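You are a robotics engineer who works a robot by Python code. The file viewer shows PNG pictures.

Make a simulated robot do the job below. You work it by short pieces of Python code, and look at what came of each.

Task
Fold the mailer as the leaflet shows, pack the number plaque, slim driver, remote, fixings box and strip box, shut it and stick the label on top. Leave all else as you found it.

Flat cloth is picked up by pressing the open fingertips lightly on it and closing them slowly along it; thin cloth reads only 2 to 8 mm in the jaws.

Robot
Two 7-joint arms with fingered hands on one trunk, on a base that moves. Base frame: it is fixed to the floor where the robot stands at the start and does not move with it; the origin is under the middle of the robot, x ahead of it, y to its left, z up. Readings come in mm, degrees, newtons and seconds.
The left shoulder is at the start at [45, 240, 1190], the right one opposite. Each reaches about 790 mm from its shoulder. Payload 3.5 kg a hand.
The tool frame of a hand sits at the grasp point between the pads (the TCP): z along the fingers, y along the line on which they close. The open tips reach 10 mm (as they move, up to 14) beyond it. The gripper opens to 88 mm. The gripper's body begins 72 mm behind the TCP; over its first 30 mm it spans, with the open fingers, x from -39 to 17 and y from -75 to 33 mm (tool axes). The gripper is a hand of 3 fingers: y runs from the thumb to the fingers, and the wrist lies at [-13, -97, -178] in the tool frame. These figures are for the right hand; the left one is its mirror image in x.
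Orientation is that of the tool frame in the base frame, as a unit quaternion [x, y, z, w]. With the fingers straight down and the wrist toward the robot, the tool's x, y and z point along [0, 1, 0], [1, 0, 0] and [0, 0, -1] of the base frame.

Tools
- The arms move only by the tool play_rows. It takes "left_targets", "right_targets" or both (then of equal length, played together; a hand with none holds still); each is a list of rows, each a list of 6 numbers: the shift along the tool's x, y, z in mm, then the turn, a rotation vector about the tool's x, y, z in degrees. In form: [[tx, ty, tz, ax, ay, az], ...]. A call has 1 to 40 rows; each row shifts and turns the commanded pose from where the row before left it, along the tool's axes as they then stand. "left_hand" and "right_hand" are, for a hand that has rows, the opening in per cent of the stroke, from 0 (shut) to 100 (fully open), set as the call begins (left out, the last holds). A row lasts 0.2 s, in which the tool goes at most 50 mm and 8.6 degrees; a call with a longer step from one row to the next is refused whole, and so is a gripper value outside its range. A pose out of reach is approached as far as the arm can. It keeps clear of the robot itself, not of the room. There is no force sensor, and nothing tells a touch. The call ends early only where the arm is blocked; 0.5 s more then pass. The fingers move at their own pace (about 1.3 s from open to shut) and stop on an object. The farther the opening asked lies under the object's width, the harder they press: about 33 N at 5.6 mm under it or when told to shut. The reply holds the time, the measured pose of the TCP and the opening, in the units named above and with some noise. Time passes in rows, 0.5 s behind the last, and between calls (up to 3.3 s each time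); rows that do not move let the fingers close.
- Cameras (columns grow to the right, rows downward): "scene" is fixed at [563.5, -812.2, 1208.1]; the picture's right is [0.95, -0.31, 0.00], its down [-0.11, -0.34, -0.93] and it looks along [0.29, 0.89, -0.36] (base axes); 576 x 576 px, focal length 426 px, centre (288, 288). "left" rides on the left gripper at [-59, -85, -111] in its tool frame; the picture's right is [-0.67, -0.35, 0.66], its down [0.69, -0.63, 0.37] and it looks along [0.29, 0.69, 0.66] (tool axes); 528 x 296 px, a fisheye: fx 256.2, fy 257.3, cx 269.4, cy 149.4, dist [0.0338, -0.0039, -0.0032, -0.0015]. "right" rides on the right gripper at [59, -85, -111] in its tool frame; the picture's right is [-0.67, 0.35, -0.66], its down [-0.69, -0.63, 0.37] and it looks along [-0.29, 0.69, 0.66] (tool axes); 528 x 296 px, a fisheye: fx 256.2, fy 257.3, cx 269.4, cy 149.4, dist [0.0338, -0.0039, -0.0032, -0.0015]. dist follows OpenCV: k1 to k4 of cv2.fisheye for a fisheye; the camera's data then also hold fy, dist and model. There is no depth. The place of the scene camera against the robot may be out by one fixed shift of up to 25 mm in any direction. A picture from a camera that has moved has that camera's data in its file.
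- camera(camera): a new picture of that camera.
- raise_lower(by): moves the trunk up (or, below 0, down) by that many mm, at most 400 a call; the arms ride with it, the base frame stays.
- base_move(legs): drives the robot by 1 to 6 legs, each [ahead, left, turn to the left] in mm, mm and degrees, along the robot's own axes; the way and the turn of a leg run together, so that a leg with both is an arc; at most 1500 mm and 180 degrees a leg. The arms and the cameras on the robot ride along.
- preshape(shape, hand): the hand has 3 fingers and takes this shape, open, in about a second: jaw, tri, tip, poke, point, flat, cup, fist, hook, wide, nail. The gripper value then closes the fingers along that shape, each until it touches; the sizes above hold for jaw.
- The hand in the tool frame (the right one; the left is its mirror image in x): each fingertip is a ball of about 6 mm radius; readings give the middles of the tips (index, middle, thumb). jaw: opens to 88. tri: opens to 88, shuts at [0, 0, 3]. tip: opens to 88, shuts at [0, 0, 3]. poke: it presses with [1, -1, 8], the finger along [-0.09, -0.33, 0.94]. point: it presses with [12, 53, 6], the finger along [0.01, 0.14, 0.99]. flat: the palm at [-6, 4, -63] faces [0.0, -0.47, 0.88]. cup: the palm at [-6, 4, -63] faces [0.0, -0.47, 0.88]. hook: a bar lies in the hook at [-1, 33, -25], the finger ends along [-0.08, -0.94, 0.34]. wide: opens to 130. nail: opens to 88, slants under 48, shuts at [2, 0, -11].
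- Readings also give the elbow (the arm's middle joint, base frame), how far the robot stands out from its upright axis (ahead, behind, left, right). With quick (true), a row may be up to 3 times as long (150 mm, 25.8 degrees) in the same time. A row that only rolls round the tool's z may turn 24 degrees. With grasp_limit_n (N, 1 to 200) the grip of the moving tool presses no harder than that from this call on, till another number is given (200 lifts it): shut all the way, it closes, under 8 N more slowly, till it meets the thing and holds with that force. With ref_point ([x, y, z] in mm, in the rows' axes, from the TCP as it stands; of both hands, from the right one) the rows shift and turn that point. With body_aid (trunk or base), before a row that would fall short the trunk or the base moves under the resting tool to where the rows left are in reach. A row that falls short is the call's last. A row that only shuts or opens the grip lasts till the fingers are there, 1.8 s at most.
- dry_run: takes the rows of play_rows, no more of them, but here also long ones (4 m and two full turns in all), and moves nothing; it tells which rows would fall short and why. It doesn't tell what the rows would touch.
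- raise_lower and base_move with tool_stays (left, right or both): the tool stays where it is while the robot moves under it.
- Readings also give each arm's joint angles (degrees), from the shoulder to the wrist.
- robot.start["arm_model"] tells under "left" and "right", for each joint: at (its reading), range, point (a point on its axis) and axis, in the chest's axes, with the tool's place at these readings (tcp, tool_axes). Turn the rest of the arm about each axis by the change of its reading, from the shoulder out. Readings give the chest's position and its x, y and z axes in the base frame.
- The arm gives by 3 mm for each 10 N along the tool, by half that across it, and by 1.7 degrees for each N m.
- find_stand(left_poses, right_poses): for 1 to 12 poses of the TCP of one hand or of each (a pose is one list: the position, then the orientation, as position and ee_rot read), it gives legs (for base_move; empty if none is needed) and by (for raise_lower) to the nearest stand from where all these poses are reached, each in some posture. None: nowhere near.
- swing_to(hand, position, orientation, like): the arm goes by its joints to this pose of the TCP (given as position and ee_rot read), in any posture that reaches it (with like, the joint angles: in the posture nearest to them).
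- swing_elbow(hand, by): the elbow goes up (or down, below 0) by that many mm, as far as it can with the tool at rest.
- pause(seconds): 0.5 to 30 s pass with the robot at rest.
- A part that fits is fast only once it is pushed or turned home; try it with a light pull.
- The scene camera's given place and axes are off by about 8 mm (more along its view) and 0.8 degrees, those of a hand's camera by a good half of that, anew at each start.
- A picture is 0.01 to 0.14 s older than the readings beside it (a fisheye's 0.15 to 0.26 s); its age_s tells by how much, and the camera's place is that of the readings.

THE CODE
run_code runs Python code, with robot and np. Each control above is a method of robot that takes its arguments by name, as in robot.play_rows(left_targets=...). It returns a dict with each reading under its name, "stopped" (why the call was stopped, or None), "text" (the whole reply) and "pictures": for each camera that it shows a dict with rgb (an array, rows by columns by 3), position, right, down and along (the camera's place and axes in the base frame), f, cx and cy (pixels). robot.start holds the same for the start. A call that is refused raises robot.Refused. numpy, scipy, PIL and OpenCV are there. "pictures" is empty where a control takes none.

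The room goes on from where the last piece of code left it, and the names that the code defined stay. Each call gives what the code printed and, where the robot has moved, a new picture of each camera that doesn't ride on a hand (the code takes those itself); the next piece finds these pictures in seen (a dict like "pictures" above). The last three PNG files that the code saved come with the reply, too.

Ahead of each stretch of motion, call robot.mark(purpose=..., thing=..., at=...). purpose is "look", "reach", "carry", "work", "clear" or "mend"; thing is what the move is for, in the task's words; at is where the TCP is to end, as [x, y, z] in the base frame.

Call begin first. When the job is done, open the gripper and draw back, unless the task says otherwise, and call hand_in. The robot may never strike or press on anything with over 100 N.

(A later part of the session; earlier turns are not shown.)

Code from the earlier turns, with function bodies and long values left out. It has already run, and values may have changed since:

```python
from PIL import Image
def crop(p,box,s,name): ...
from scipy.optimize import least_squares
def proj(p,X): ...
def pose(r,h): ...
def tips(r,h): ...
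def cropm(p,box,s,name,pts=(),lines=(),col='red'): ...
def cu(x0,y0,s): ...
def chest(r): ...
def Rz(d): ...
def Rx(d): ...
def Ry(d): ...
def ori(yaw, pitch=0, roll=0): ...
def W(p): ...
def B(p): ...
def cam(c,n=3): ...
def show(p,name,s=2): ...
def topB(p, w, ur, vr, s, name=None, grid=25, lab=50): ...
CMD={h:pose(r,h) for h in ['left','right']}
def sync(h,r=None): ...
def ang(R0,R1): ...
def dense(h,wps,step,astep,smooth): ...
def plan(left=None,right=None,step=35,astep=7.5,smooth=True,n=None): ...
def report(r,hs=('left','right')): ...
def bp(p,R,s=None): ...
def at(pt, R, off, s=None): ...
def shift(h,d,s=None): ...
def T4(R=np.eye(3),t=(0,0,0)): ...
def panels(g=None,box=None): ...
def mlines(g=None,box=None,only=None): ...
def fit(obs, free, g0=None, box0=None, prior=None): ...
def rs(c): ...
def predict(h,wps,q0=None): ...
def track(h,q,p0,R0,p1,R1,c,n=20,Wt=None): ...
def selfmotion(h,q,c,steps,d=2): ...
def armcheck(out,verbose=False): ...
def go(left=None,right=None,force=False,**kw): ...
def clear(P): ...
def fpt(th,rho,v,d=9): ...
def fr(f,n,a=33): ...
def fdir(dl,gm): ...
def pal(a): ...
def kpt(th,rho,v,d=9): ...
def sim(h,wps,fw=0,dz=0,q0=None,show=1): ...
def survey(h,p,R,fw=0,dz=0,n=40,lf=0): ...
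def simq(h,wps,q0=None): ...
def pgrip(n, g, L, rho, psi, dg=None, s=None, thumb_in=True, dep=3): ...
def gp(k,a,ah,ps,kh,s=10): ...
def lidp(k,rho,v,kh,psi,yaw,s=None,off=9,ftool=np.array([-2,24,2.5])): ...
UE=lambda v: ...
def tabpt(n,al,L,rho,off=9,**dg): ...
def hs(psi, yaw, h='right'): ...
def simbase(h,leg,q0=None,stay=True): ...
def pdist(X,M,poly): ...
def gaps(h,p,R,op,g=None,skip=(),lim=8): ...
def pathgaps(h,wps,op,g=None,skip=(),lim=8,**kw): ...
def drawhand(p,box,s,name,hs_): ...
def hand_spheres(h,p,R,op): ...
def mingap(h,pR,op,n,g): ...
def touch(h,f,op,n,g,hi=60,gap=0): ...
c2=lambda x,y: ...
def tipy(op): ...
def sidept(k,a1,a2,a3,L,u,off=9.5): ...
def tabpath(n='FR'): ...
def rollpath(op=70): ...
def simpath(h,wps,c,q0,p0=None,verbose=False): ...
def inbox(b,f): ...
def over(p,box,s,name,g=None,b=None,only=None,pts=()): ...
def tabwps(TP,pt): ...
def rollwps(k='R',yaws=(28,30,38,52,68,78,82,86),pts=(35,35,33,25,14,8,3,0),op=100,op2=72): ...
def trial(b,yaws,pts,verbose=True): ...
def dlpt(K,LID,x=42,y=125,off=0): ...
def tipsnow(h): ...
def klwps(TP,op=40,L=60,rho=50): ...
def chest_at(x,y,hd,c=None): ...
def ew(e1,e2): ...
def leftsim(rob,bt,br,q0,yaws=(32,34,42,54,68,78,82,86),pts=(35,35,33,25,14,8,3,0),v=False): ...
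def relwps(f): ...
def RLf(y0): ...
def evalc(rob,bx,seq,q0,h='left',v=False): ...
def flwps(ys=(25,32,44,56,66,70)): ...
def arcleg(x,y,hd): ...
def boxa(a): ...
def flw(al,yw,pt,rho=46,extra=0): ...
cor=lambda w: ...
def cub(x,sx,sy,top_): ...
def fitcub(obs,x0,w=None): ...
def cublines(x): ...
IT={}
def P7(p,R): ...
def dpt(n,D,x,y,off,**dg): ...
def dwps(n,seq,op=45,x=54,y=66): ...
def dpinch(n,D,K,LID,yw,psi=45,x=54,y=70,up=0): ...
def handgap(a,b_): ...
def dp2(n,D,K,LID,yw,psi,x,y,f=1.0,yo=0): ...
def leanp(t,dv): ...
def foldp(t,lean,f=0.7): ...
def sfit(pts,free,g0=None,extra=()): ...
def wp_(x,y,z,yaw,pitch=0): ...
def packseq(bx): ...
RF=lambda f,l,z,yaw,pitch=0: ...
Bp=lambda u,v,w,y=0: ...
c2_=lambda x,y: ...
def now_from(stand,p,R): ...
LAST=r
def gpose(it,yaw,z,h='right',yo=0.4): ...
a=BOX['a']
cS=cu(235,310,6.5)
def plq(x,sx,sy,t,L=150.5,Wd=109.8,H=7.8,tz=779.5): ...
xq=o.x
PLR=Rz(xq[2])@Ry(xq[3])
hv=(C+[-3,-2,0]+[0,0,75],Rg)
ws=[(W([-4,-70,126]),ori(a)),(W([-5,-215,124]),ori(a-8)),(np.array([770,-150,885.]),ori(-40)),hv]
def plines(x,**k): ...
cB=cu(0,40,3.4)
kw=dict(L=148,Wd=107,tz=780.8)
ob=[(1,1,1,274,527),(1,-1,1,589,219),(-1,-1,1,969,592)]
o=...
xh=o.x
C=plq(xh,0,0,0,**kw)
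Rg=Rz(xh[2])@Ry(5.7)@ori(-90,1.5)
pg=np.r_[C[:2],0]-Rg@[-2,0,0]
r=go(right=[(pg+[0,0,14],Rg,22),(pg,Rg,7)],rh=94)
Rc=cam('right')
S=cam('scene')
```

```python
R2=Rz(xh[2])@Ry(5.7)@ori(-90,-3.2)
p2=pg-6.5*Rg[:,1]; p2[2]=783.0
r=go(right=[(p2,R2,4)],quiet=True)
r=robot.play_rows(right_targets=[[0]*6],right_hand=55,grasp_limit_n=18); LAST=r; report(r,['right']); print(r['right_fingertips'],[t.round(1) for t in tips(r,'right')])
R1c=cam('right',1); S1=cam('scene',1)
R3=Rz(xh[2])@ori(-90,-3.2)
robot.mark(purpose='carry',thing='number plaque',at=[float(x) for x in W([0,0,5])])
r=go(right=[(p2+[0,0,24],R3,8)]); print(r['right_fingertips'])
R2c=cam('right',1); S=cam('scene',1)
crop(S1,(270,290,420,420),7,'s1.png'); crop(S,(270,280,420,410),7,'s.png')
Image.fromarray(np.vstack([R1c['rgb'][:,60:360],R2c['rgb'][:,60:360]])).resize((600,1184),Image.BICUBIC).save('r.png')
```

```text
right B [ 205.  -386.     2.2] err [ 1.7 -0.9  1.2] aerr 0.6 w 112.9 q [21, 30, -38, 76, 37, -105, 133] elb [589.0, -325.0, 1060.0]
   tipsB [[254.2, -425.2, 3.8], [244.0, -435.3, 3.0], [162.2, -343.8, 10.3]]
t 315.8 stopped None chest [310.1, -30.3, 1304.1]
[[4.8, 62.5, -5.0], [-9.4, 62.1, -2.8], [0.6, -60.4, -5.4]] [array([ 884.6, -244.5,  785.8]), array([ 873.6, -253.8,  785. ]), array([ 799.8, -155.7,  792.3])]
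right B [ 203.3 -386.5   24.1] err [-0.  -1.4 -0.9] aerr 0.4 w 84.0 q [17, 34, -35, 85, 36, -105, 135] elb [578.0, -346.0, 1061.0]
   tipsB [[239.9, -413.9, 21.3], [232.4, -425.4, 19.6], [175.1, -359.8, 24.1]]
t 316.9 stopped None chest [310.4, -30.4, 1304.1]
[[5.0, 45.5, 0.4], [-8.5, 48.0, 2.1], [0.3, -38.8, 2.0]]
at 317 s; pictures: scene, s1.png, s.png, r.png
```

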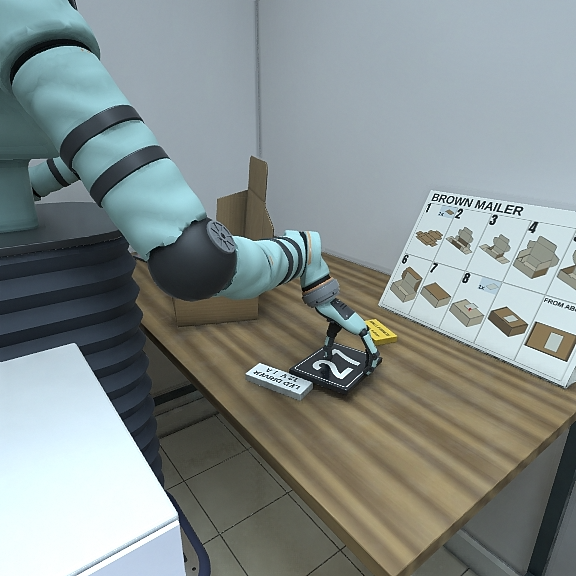

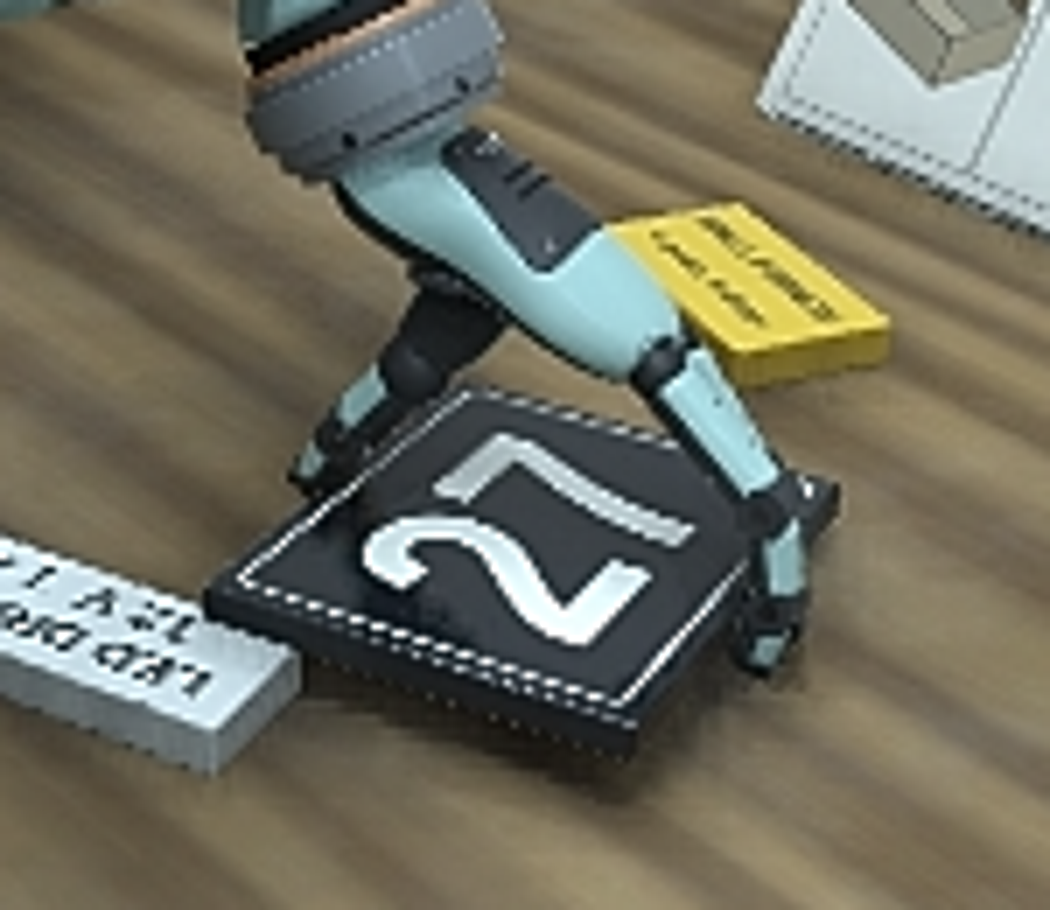

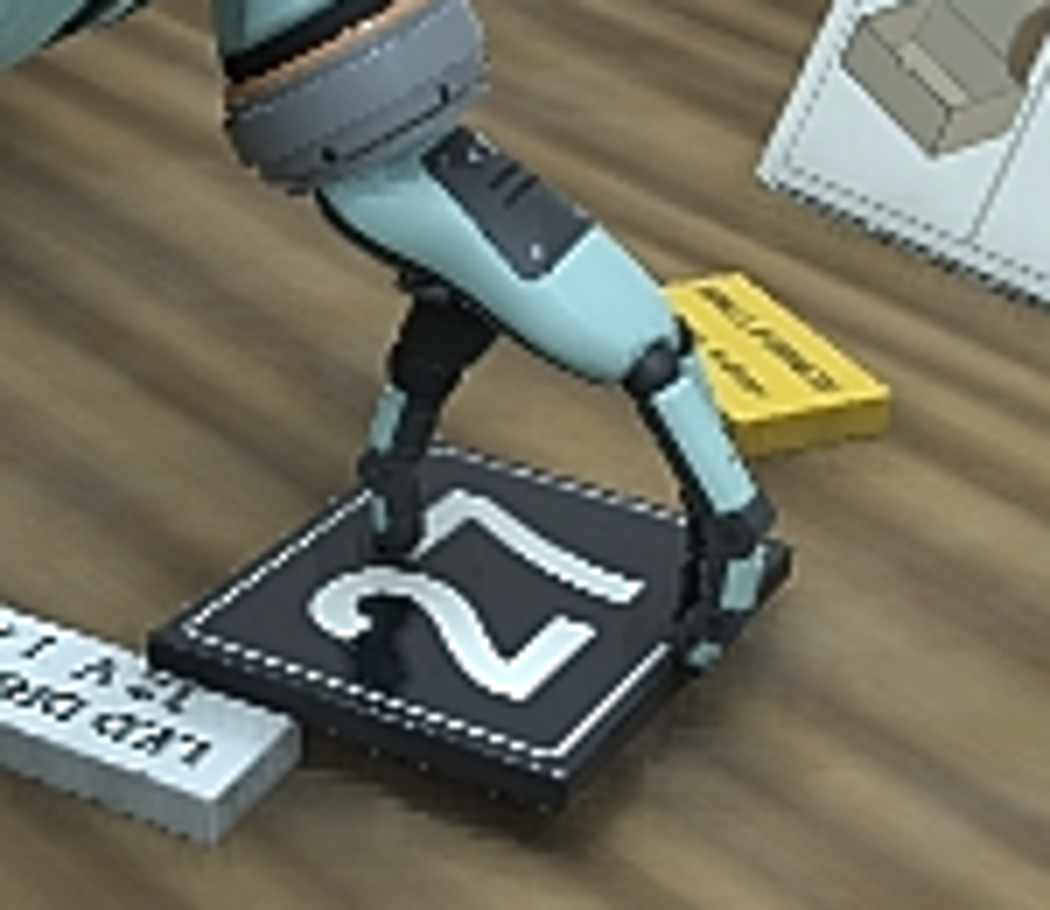

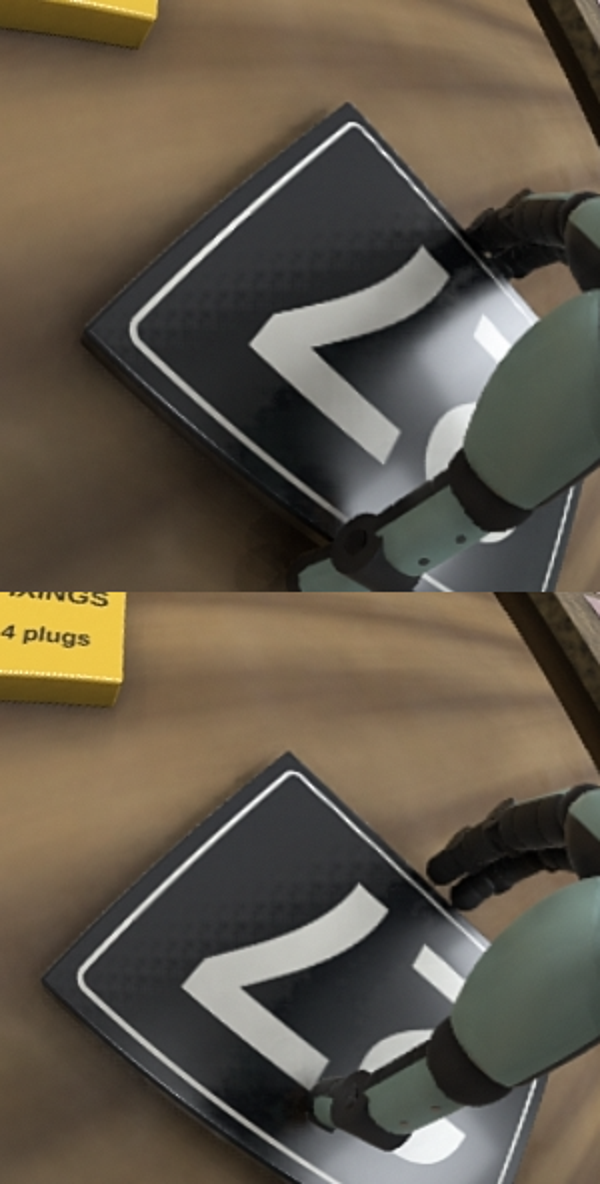

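```python
Rc=cam('right',6); S=cam('scene',6)
crop(Rc,(60,60,330,296),4,'r.png'); crop(S,(235,310,405,415),6.5,'s.png'); report(LAST,['right']); print(tipsnow('right'))
```

```text
right B [ 203.3 -386.5   24.1] err [-0.  -1.4 -0.9] aerr 0.4 w 84.0 q [17, 34, -35, 85, 36, -105, 135] elb [578.0, -346.0, 1061.0]
   tipsB [[239.9, -413.9, 21.3], [232.4, -425.4, 19.6], [175.1, -359.8, 24.1]]
t 316.9 stopped None chest [310.4, -30.4, 1304.1]
[[ 233.85581316 -406.33391303   17.        ]
 [ 225.81148644 -418.0509437    20.        ]
 [ 184.40683738 -367.34931614   21.        ]]
at 317 s; pictures: scene, r.png, s.png
```

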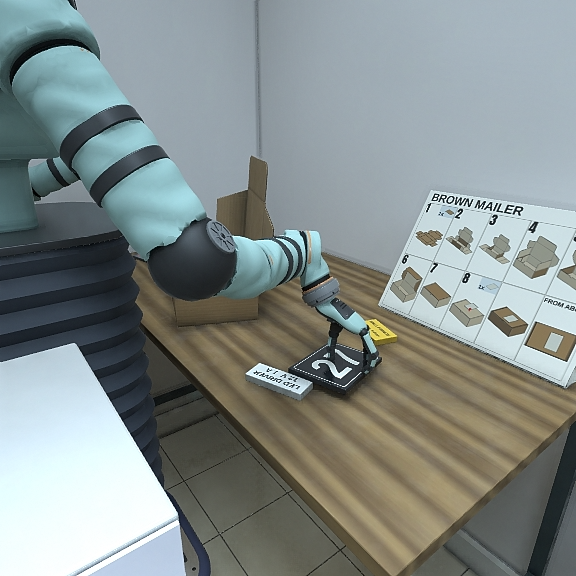

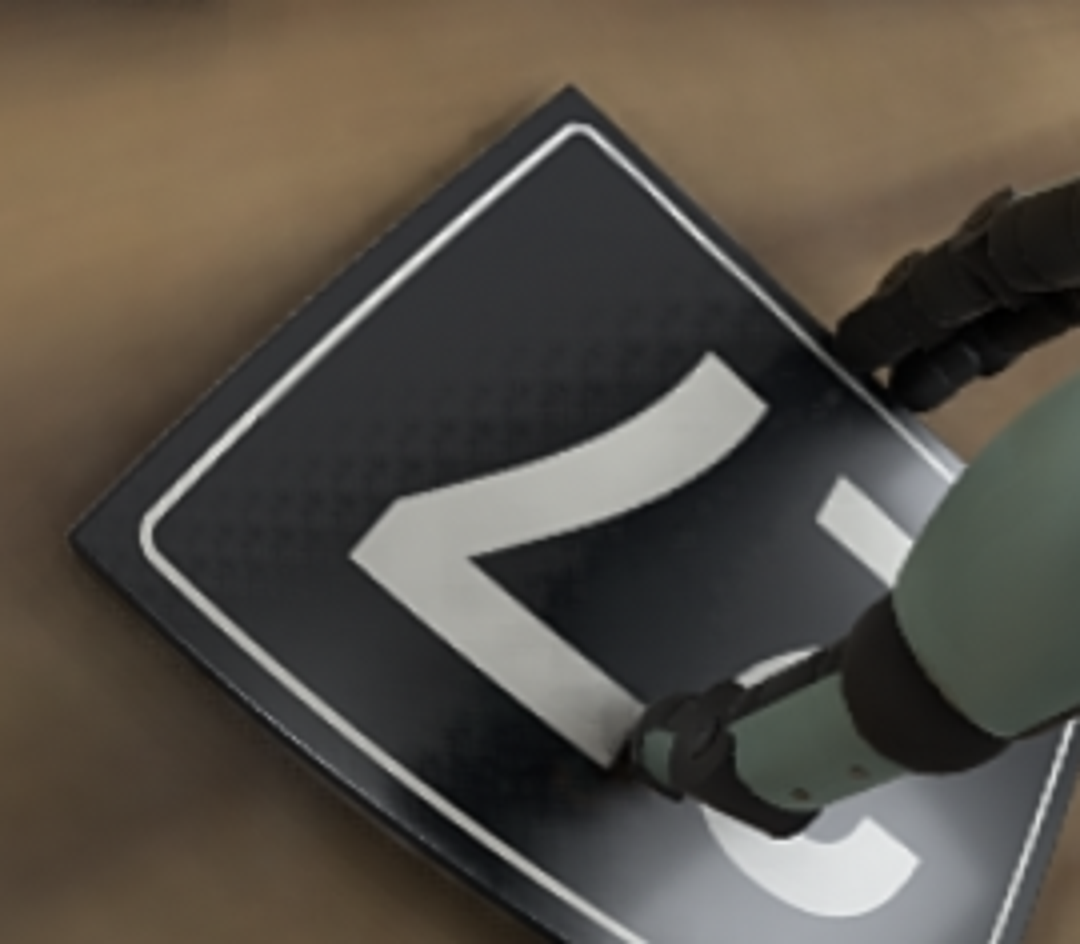

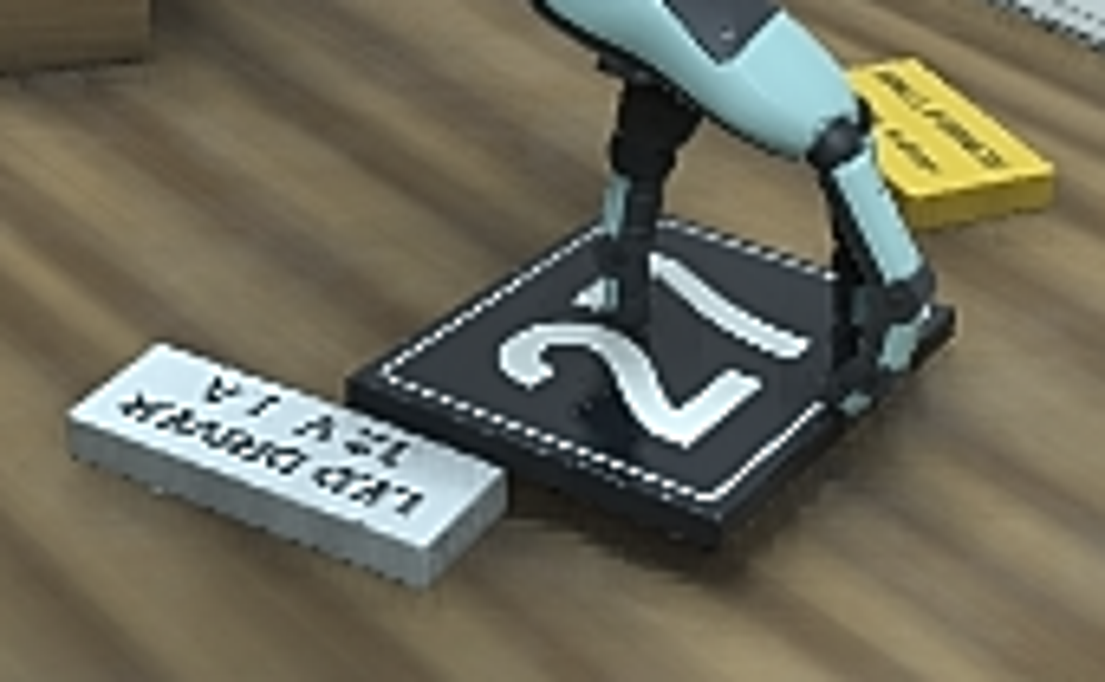

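```python
ob=[(-1,1,1,347,378),(1,-1,1,955,310),(-1,-1,1,722,515),(-1,-1,0,720,547),(-1,1,0,346,405)]
o=least_squares(lambda x:np.concatenate([proj(S,plq(x,sx,sy,t))-cS(u,v) for sx,sy,t,u,v in ob]),xq); xs=o.x; print(xs.round(1),o.fun.round(1))
cB=cu(60,60,4); ob=[(1,1,1,72,535),(1,-1,1,571,85)]
o=least_squares(lambda x:np.r_[np.concatenate([proj(Rc,plq(x,sx,sy,t,**kw))-cB(u,v) for sx,sy,t,u,v in ob]),(x[3]-5.5)*3],xs); xh=o.x; print(xh.round(1),o.fun.round(1))
C=plq(xh,0,0,0,**kw); print(C)
Rg=Rz(xh[2])@Ry(5.5)@ori(-90,1.8)
pg=np.r_[C[:2],0]-Rg@[-2,-1.2,0]; pg[2]=784.5
print(pg,[(pg+Rg@t).round(1) for t in np.array([[5.3,58.5,-2.0],[-9.5,58.5,-0.8],[0,-61,-5.2]])])
robot.mark(purpose='mend',thing='number plaque (grip anew)',at=[float(x) for x in pg])
p0,R0=CMD['right']
r=go(right=[(p0+[0,0,7],R0,2.4),(pg+[0,0,26],Rg,10),(pg,Rg,9)],rh=96)
print(r['right_position'],r['right_fingertips'],[t.round(1) for t in tips(r,'right')])
Rc=cam('right'); S=cam('scene')
cropm(Rc,(60,30,360,296),3.6,'r.png',lines=plines(xh,**kw)); crop(S,(260,290,410,420),7,'s.png')
```

```text
[ 889.  -139.6   38.3    5.9] [ 0.   0.1  0.1  0.   0.1  0.2 -0.1 -0.4 -0.1  0.1]
[ 886.6 -148.9   40.3    5.5] [ 0.7 -0.6 -1.3  1.2 -0. ]
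[ 830.39563259 -196.53845755  787.88987341]
[ 832.69271481 -196.16476751  784.5       ] [array([ 874.7, -237.1,  787.8]), array([ 863.4, -246.7,  788. ]), array([ 793.4, -149.3,  787.8])]
right B [ 198.1 -380.4    3.4] err [-0.3  0.9  0.9] aerr 0.3 w 124.6 q [20, 28, -39, 77, 34, -109, 138] elb [586.0, -315.0, 1055.0]
   tipsB [[250.0, -423.7, 14.6], [241.9, -434.9, 14.6], [149.7, -330.0, 12.1]]
t 319.1 stopped None chest [309.4, -28.0, 1302.9]
[832.5, -195.2, 785.4] [[5.1, 67.6, -9.9], [-8.4, 69.8, -8.6], [0.6, -69.6, -10.7]] [array([ 880.6, -242.7,  796.6]), array([ 871.7, -253.1,  796.6]), array([ 788.6, -140.8,  794.1])]
at 319 s; pictures: scene, r.png, s.png
```

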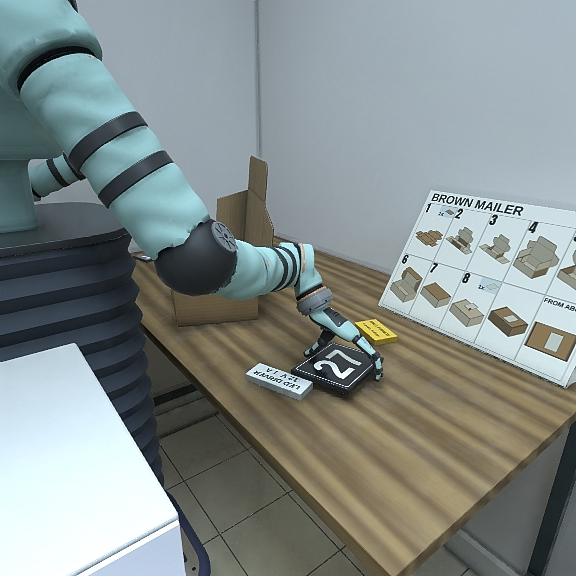

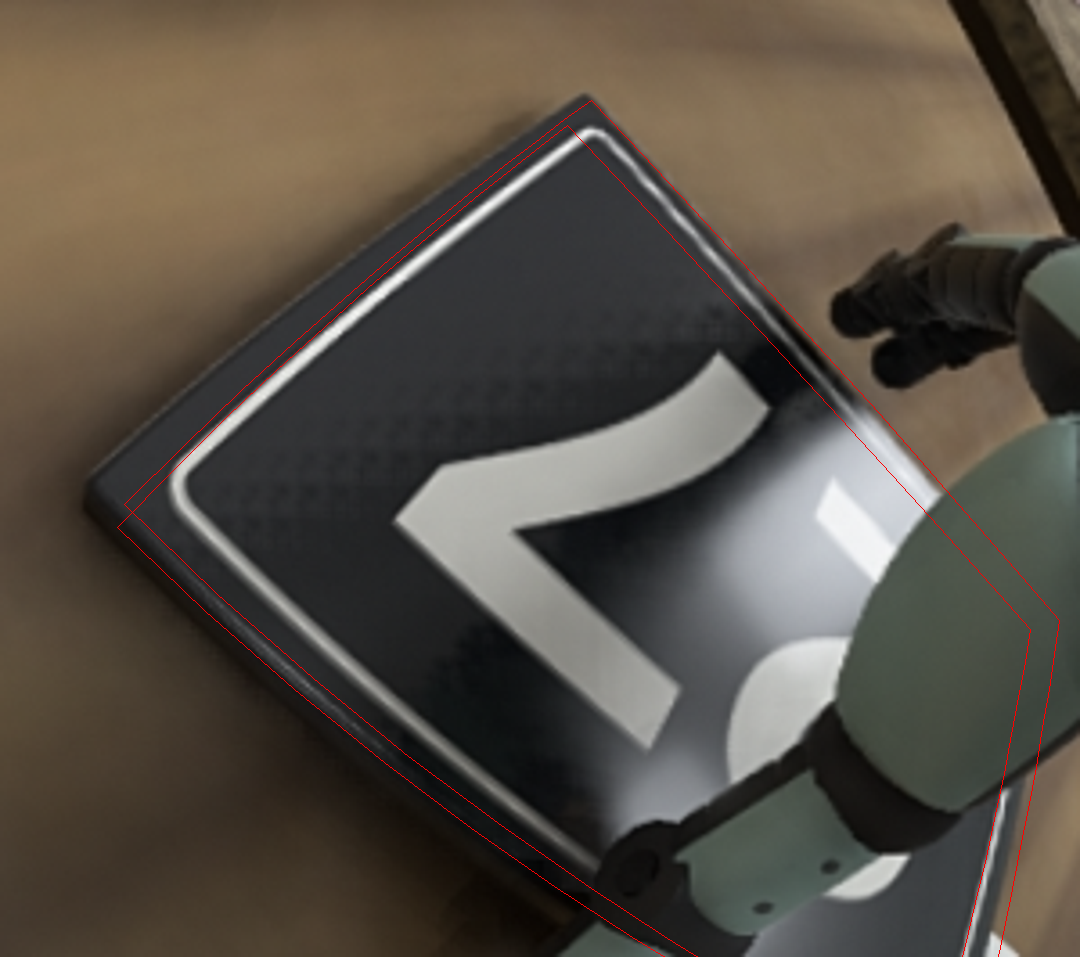

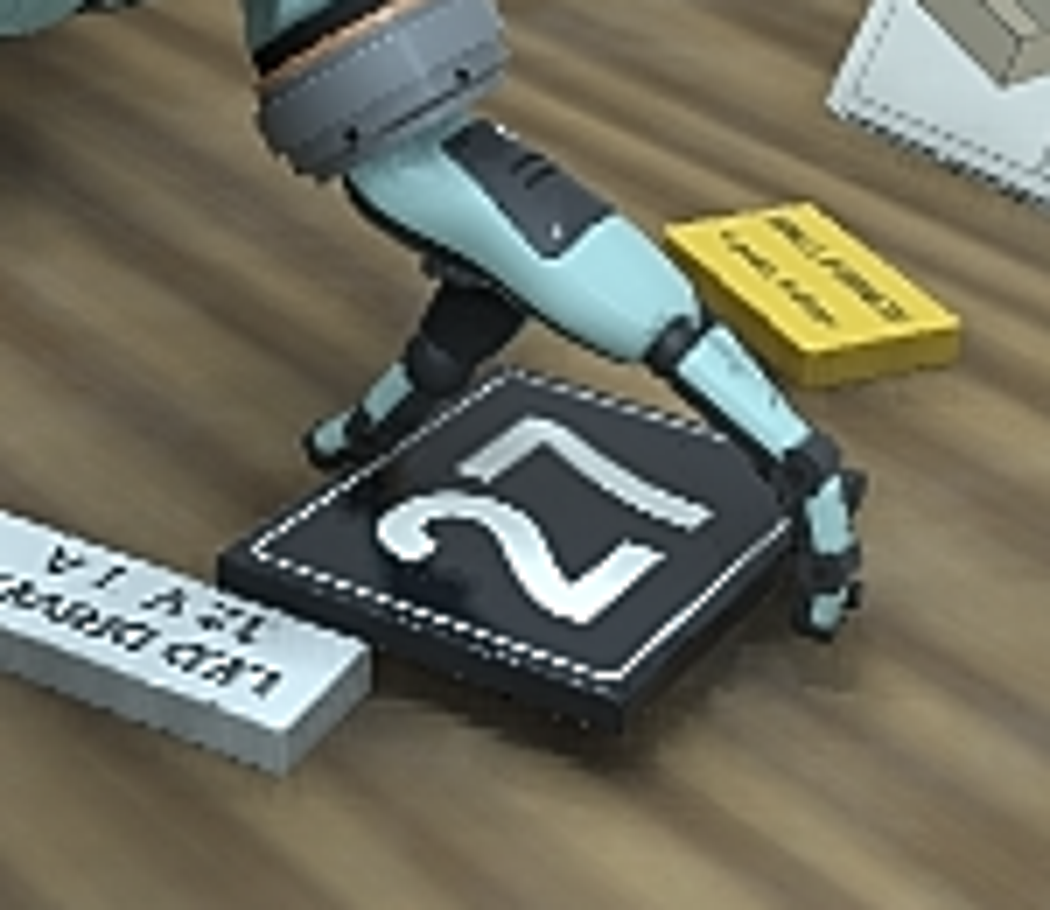

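```python
cB=cu(60,30,3.6); ob=[(1,1,1,97,480),(1,-1,1,586,94)]
o=least_squares(lambda x:np.r_[np.concatenate([proj(Rc,plq(x,sx,sy,t,**kw))-cB(u,v) for sx,sy,t,u,v in ob]),(x[3]-5.5)*3],xh); xh=o.x; print(xh.round(1),o.fun.round(1))
C=plq(xh,0,0,0,**kw); print(C)
Rg=Rz(xh[2])@Ry(5.5)@ori(-90,1.8)
pg=np.r_[C[:2],0]-Rg@[-2,-1.2,0]; pg[2]=783.6; print(pg,CMD['right'][0])
r=go(right=[(pg,Rg,4)],rh=60,hold=6,grasp_limit_n=22)
print(r['right_position'],r['right_fingertips'],[t.round(1) for t in tips(r,'right')]); print([W(t).round() for t in tipsnow('right')])
Rc=cam('right'); S=cam('scene')
cropm(Rc,(60,30,360,296),3.6,'r.png',lines=plines(xh,**kw)); crop(S,(260,290,410,420),7,'s.png')
```

```text
[ 888.4 -146.9   38.9    5.5] [ 0.1 -0.1 -0.2  0.2 -0. ]
[ 831.11446791 -193.24140505  787.89203973]
[ 833.41951609 -192.92049407  783.6       ] [ 832.69271481 -196.16476751  784.5       ]
right B [ 199.  -377.5    2.4] err [0.2 0.6 0.8] aerr 0.2 w 113.2 q [20, 27, -38, 75, 33, -110, 140] elb [584.0, -310.0, 1052.0]
   tipsB [[242.2, -416.3, 6.4], [231.3, -425.0, 6.4], [150.7, -327.2, 10.6]]
t 320.6 stopped None chest [310.1, -28.3, 1302.5]
[833.7, -192.3, 784.4] [[4.0, 58.0, -2.5], [-9.8, 56.8, -1.2], [-1.0, -69.4, -10.4]] [array([ 873.4, -234.6,  788.4]), array([ 861.9, -242.4,  788.4]), array([ 789.8, -138.2,  792.6])]
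[array([ 874., -235.,  788.]), array([ 863., -243.,  787.]), array([ 790., -140.,  792.])]
at 321 s; pictures: scene, r.png, s.png
```

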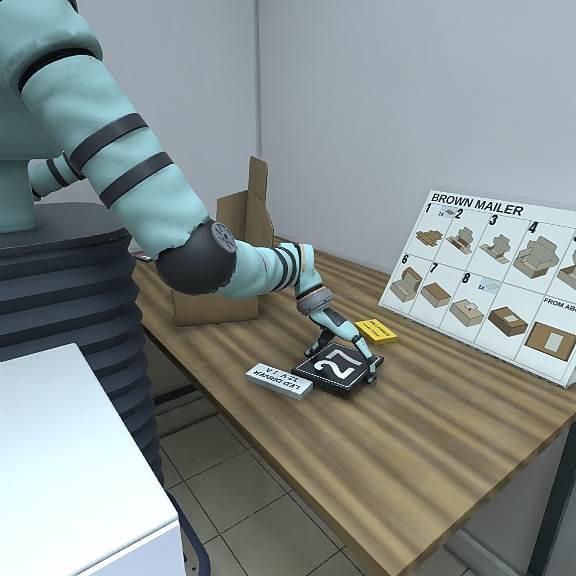

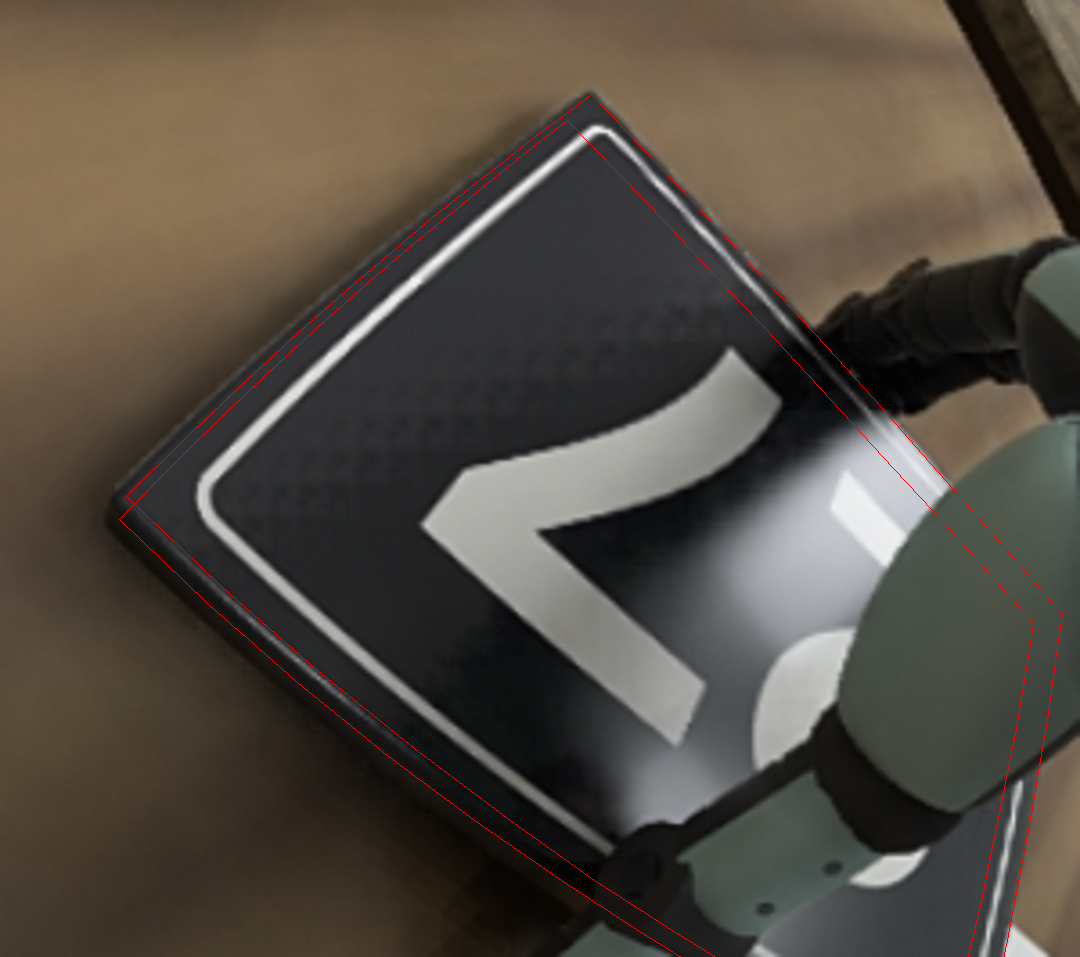

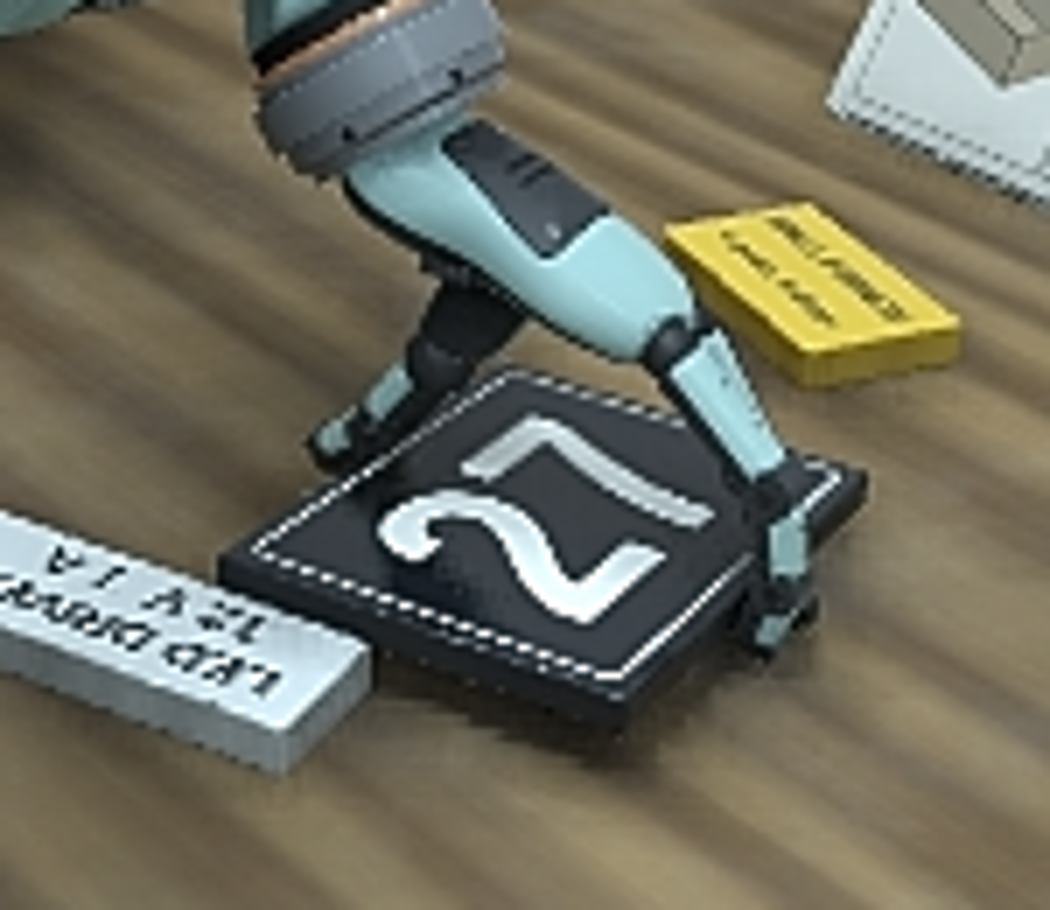

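```python
T_=tips(LAST,'right'); fm=(T_[0]+T_[1])/2; fm[2]=786.0
R3=Rz(xh[2]+1)@Ry(5.0)@ori(-90,-5.4)
p3=fm-R3@[-2.2,69.6,-11.0]; print(p3,[(p3+R3@t).round(1) for t in np.array([[4.3,69,-11.6],[-8.8,70.7,-10.3],[0,-69,-11.5],[0,-53.5,0]])])
p0,R0=CMD['right']
r=go(right=[(p0+0.3*(p3-p0)+[0,0,1.5],R0,2.5),(p3,R3,4)],rh=100,grasp_limit_n=200)
print(r['right_position'],r['right_fingertips'],[t.round(1) for t in tips(r,'right')])
Rc=cam('right'); S=cam('scene')
cropm(Rc,(60,30,360,296),3.6,'r.png',lines=plines(xh,**kw)); crop(S,(260,290,410,420),7,'s.png')
```

```text
[ 823.90272969 -183.44906038  781.42376242] [array([ 872.3, -233.9,  786.1]), array([ 863.2, -243.6,  785.8]), array([ 781.7, -130.6,  799.3]), array([ 790. , -142.3,  786.4])]
right B [ 189.  -369.9   -1.8] err [ 0.5 -0.4 -1.2] aerr 0.1 w 129.9 q [20, 28, -36, 77, 38, -107, 135] elb [581.0, -315.0, 1051.0]
   tipsB [[243.4, -417.7, 4.1], [233.3, -426.6, 3.4], [142.4, -318.9, 17.8]]
t 322.1 stopped None chest [310.9, -30.6, 1303.0]
[824.4, -183.9, 780.2] [[4.5, 71.3, -13.0], [-8.8, 70.8, -11.1], [0.9, -70.6, -13.2]] [array([ 874.5, -236.1,  786.1]), array([ 863.8, -244.2,  785.4]), array([ 782.2, -129.2,  799.8])]
at 322 s; pictures: scene, r.png, s.png
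```

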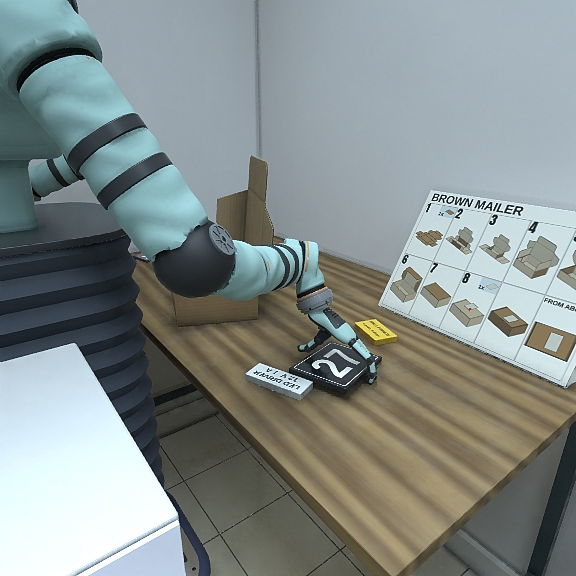

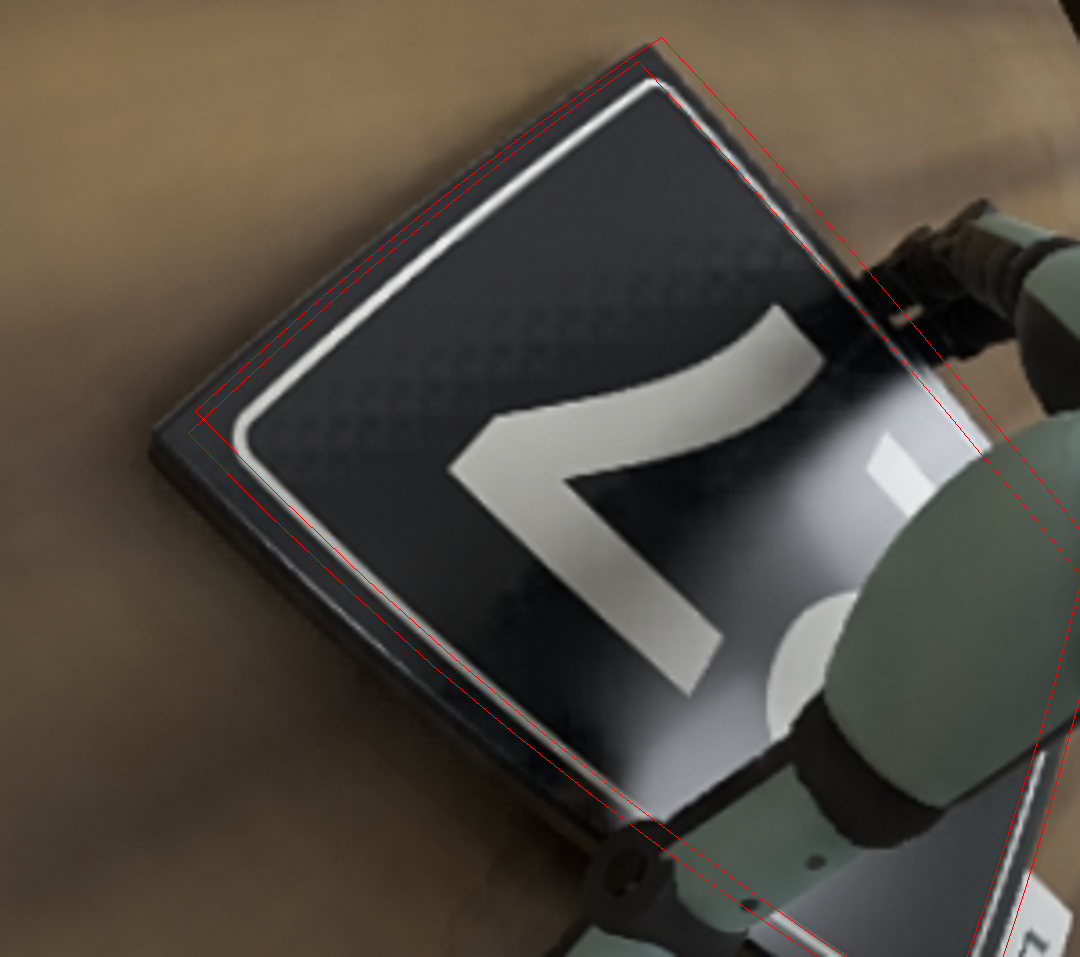

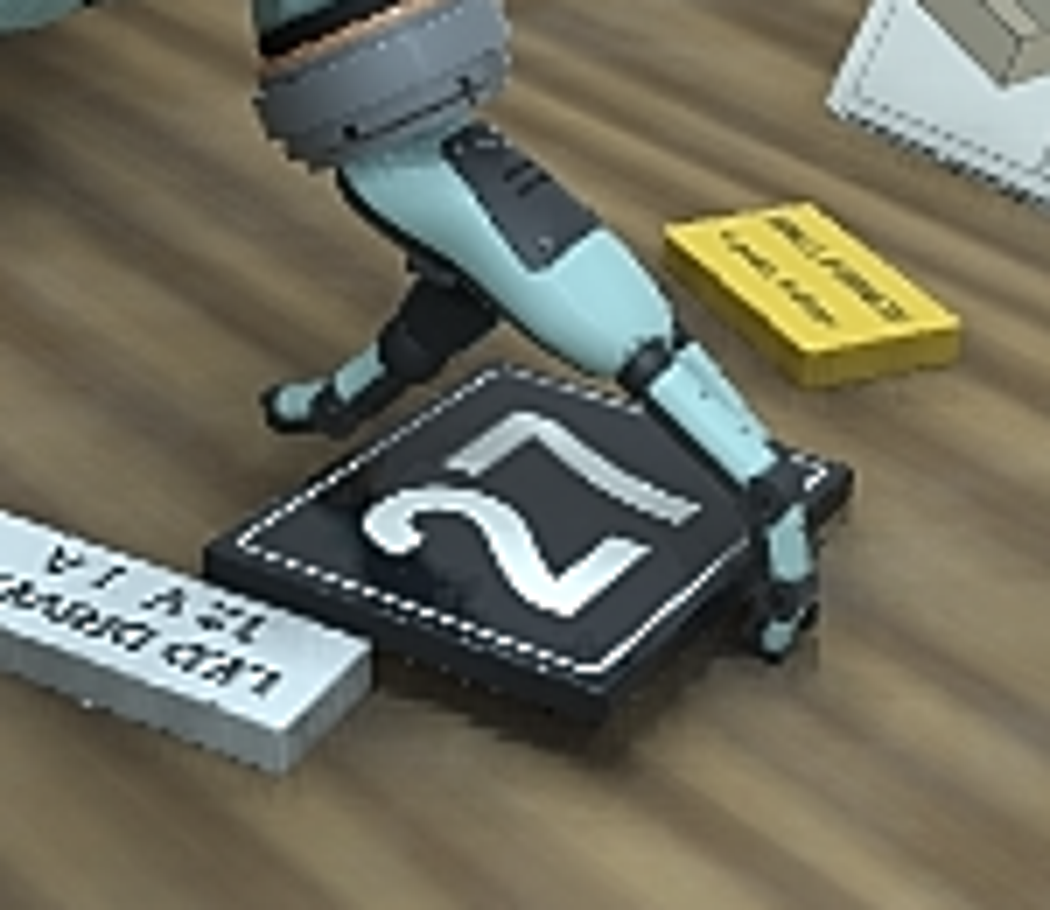

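```python
ob=[(1,1,1,160,428),(1,-1,1,648,42)]
o=least_squares(lambda x:np.r_[np.concatenate([proj(Rc,plq(x,sx,sy,t,**kw))-cB(u,v) for sx,sy,t,u,v in ob]),(x[3]-5.5)*3],xh); xh=o.x; print(xh.round(1),o.fun.round(1))
C=plq(xh,0,0,0,**kw); PR=Rz(xh[2])@Ry(xh[3]); T_=tips(LAST,'right'); loc=(T_-C)@PR; print(loc.round(1))
d=(-loc[:2,1].mean())-(53.5+6.0); print(d)
p0,R0=CMD['right']; p4=p0+PR[:,1]*d-PR[:,0]*loc[:,0].mean()*0.7; p4[2]=p0[2]-0.3
r=go(right=[(p4,R0,4)]); print(((tips(r,'right')-C)@PR).round(1))
r=go(right=[(p4,R0)],rh=60,hold=6,grasp_limit_n=25)
print(r['right_position'],r['right_fingertips'],((tips(r,'right')-C)@PR).round(1))
Rc=cam('right'); S=cam('scene')
cropm(Rc,(60,30,360,296),3.6,'r.png',lines=plines(xh,**kw)); crop(S,(260,290,410,420),7,'s.png')
```

```text
[ 886.5 -143.    38.6    5.5] [ 0.1 -0.  -0.2  0.1 -0. ]
[[  6.4 -65.4  -1.2]
 [ -6.9 -65.   -3.2]
 [ -0.4  75.8  11.9]]
5.697896718507252
right B [ 184.4 -365.6   -1. ] err [-0.4 -0.5 -0.1] aerr 0.3 w 130.0 q [19, 27, -36, 78, 38, -108, 136] elb [582.0, -312.0, 1049.0]
   tipsB [[238.9, -413.2, 5.1], [228.9, -422.2, 4.4], [137.5, -314.8, 18.4]]
t 323.0 stopped None chest [311.0, -30.6, 1303.1]
[[  6.2 -59.1  -0.2]
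 [ -7.1 -58.7  -2.2]
 [ -1.3  82.1  12.4]]
right B [ 187.8 -366.2    4.8] err [ 3.1 -1.   5.7] aerr 1.7 w 112.9 q [20, 27, -36, 78, 37, -110, 137] elb [581.0, -313.0, 1051.0]
   tipsB [[236.5, -407.1, 6.9], [224.9, -418.5, 4.5], [149.3, -325.6, 11.0]]
t 326.1 stopped None chest [308.6, -30.8, 1303.4]
[823.5, -180.1, 786.8] [[5.8, 63.0, -6.7], [-10.2, 63.3, -2.9], [0.4, -56.2, -2.7]] [[  8.4 -52.9   1.8]
 [ -7.5 -53.3  -2.1]
 [  0.6  66.1   5.2]]
at 326 s; pictures: scene, r.png, s.png
```

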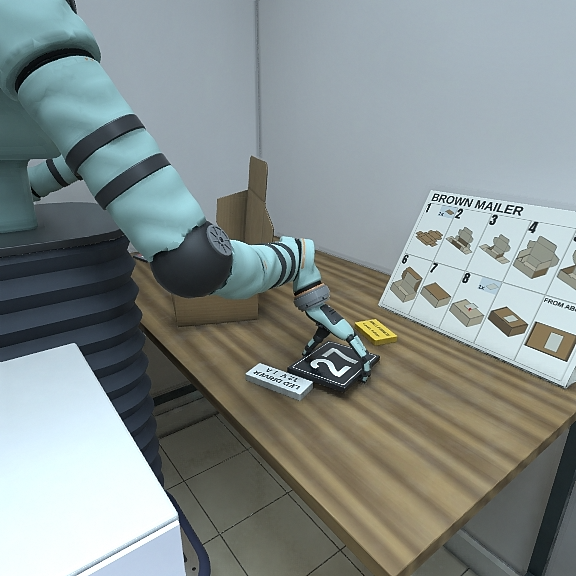

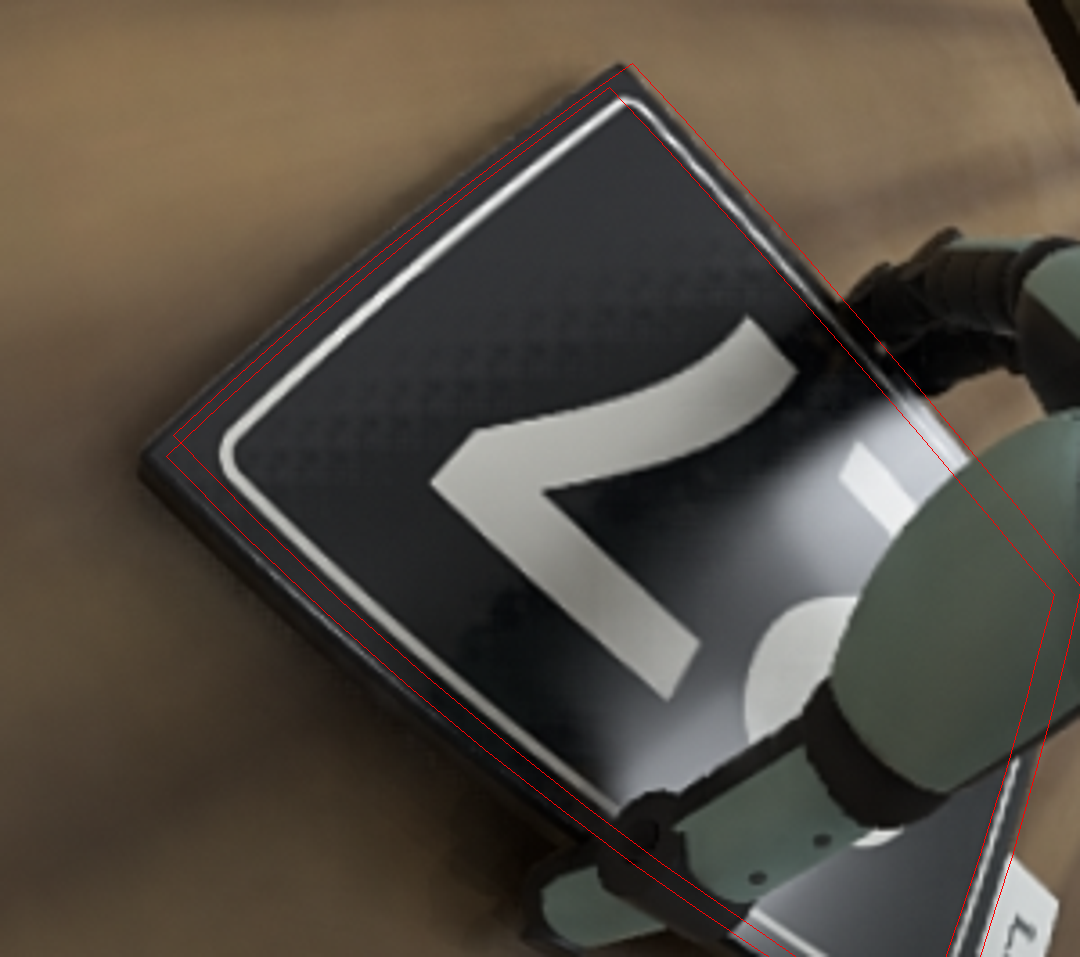

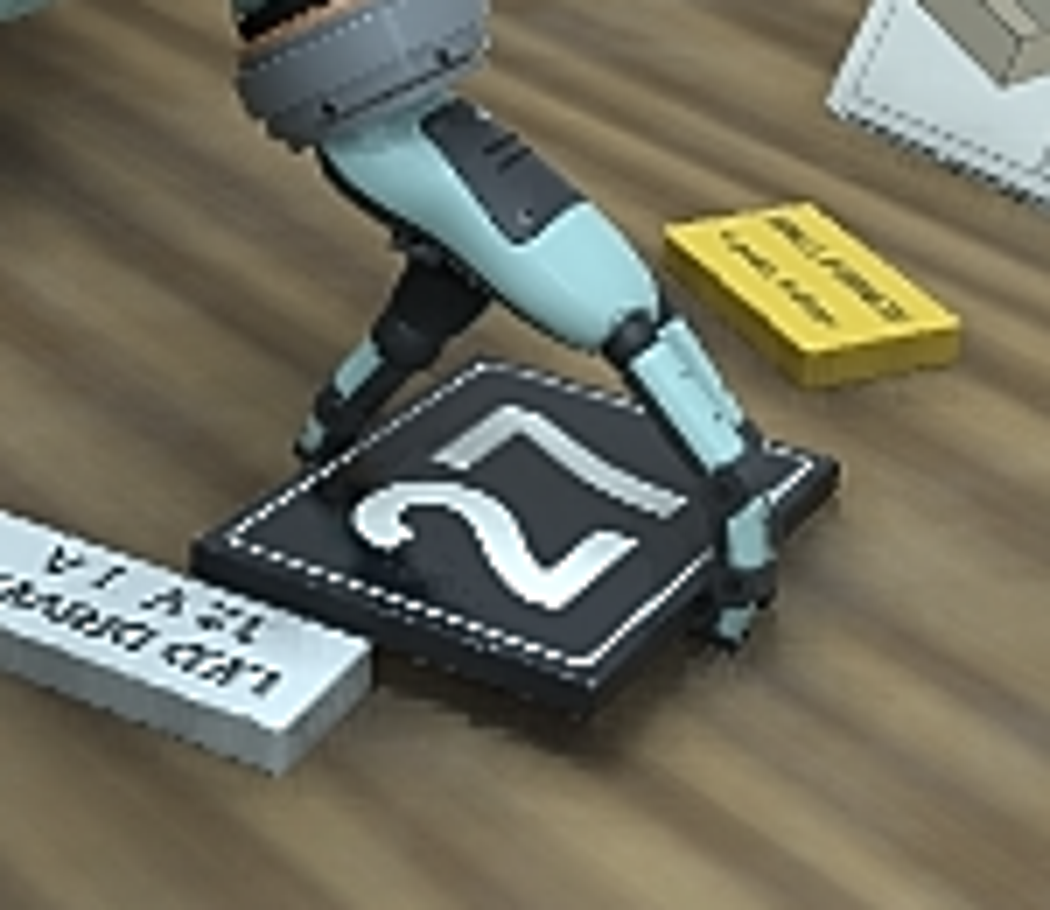

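```python
pm,Rm=pose(LAST,'right'); T_=tips(LAST,'right'); fm=(T_[0]+T_[1])/2
R5=Rm@Rx(-3.2)@Ry(0); off=Rm.T@(fm-pm); p5=fm-R5@off+[0,0,-0.8]
print((np.array([p5+R5@t for t in LAST['right_fingertips']])-C)@PR)
r=go(right=[(p5,R5,3)],rh=60,grasp_limit_n=4,n=3)
print(r['right_fingertips'],((tips(r,'right')-C)@PR).round(1))
r=go(right=[(p5,R5)],rh=60,hold=2,grasp_limit_n=20)
print(r['right_position'],r['right_fingertips'],((tips(r,'right')-C)@PR).round(1))
Rc=cam('right'); S=cam('scene')
cropm(Rc,(60,30,360,296),3.6,'r.png',lines=plines(xh,**kw)); crop(S,(260,290,410,420),7,'s.png')
```

```text
[[  8.50692369 -52.84003349   1.03384564]
 [ -7.45946546 -53.43862938  -2.87077987]
 [  0.71634662  66.25010854  -2.22881913]]
right B [ 188.8 -367.6    2.3] err [ 1.2 -1.1  1.8] aerr 0.3 w 110.4 q [20, 26, -37, 77, 34, -111, 139] elb [578.0, -306.0, 1048.0]
   tipsB [[235.9, -408.2, 7.7], [224.0, -417.8, 4.4], [146.7, -323.1, 7.4]]
t 327.2 stopped None chest [309.3, -28.7, 1303.0]
[[4.8, 61.9, -6.1], [-10.1, 60.5, -1.5], [0.4, -61.3, -4.9]] [[  7.1 -53.4   2.5]
 [ -7.8 -52.2  -2.2]
 [  0.8  69.8   1.6]]
right B [ 188.7 -366.2    4.6] err [1.  0.3 4.1] aerr 0.3 w 108.7 q [20, 26, -37, 77, 34, -111, 139] elb [582.0, -308.0, 1047.0]
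   tipsB [[234.7, -405.8, 8.5], [223.3, -416.4, 5.3], [148.1, -324.0, 8.6]]
t 327.9 stopped None chest [309.1, -28.6, 1303.1]
[824.4, -180.2, 786.6] [[4.9, 60.4, -4.8], [-10.3, 60.1, -0.2], [0.0, -58.6, -3.6]] [[  7.8 -50.8   3.4]
 [ -7.4 -50.7  -1.3]
 [  1.1  68.2   2.8]]
at 328 s; pictures: scene, r.png, s.png
```

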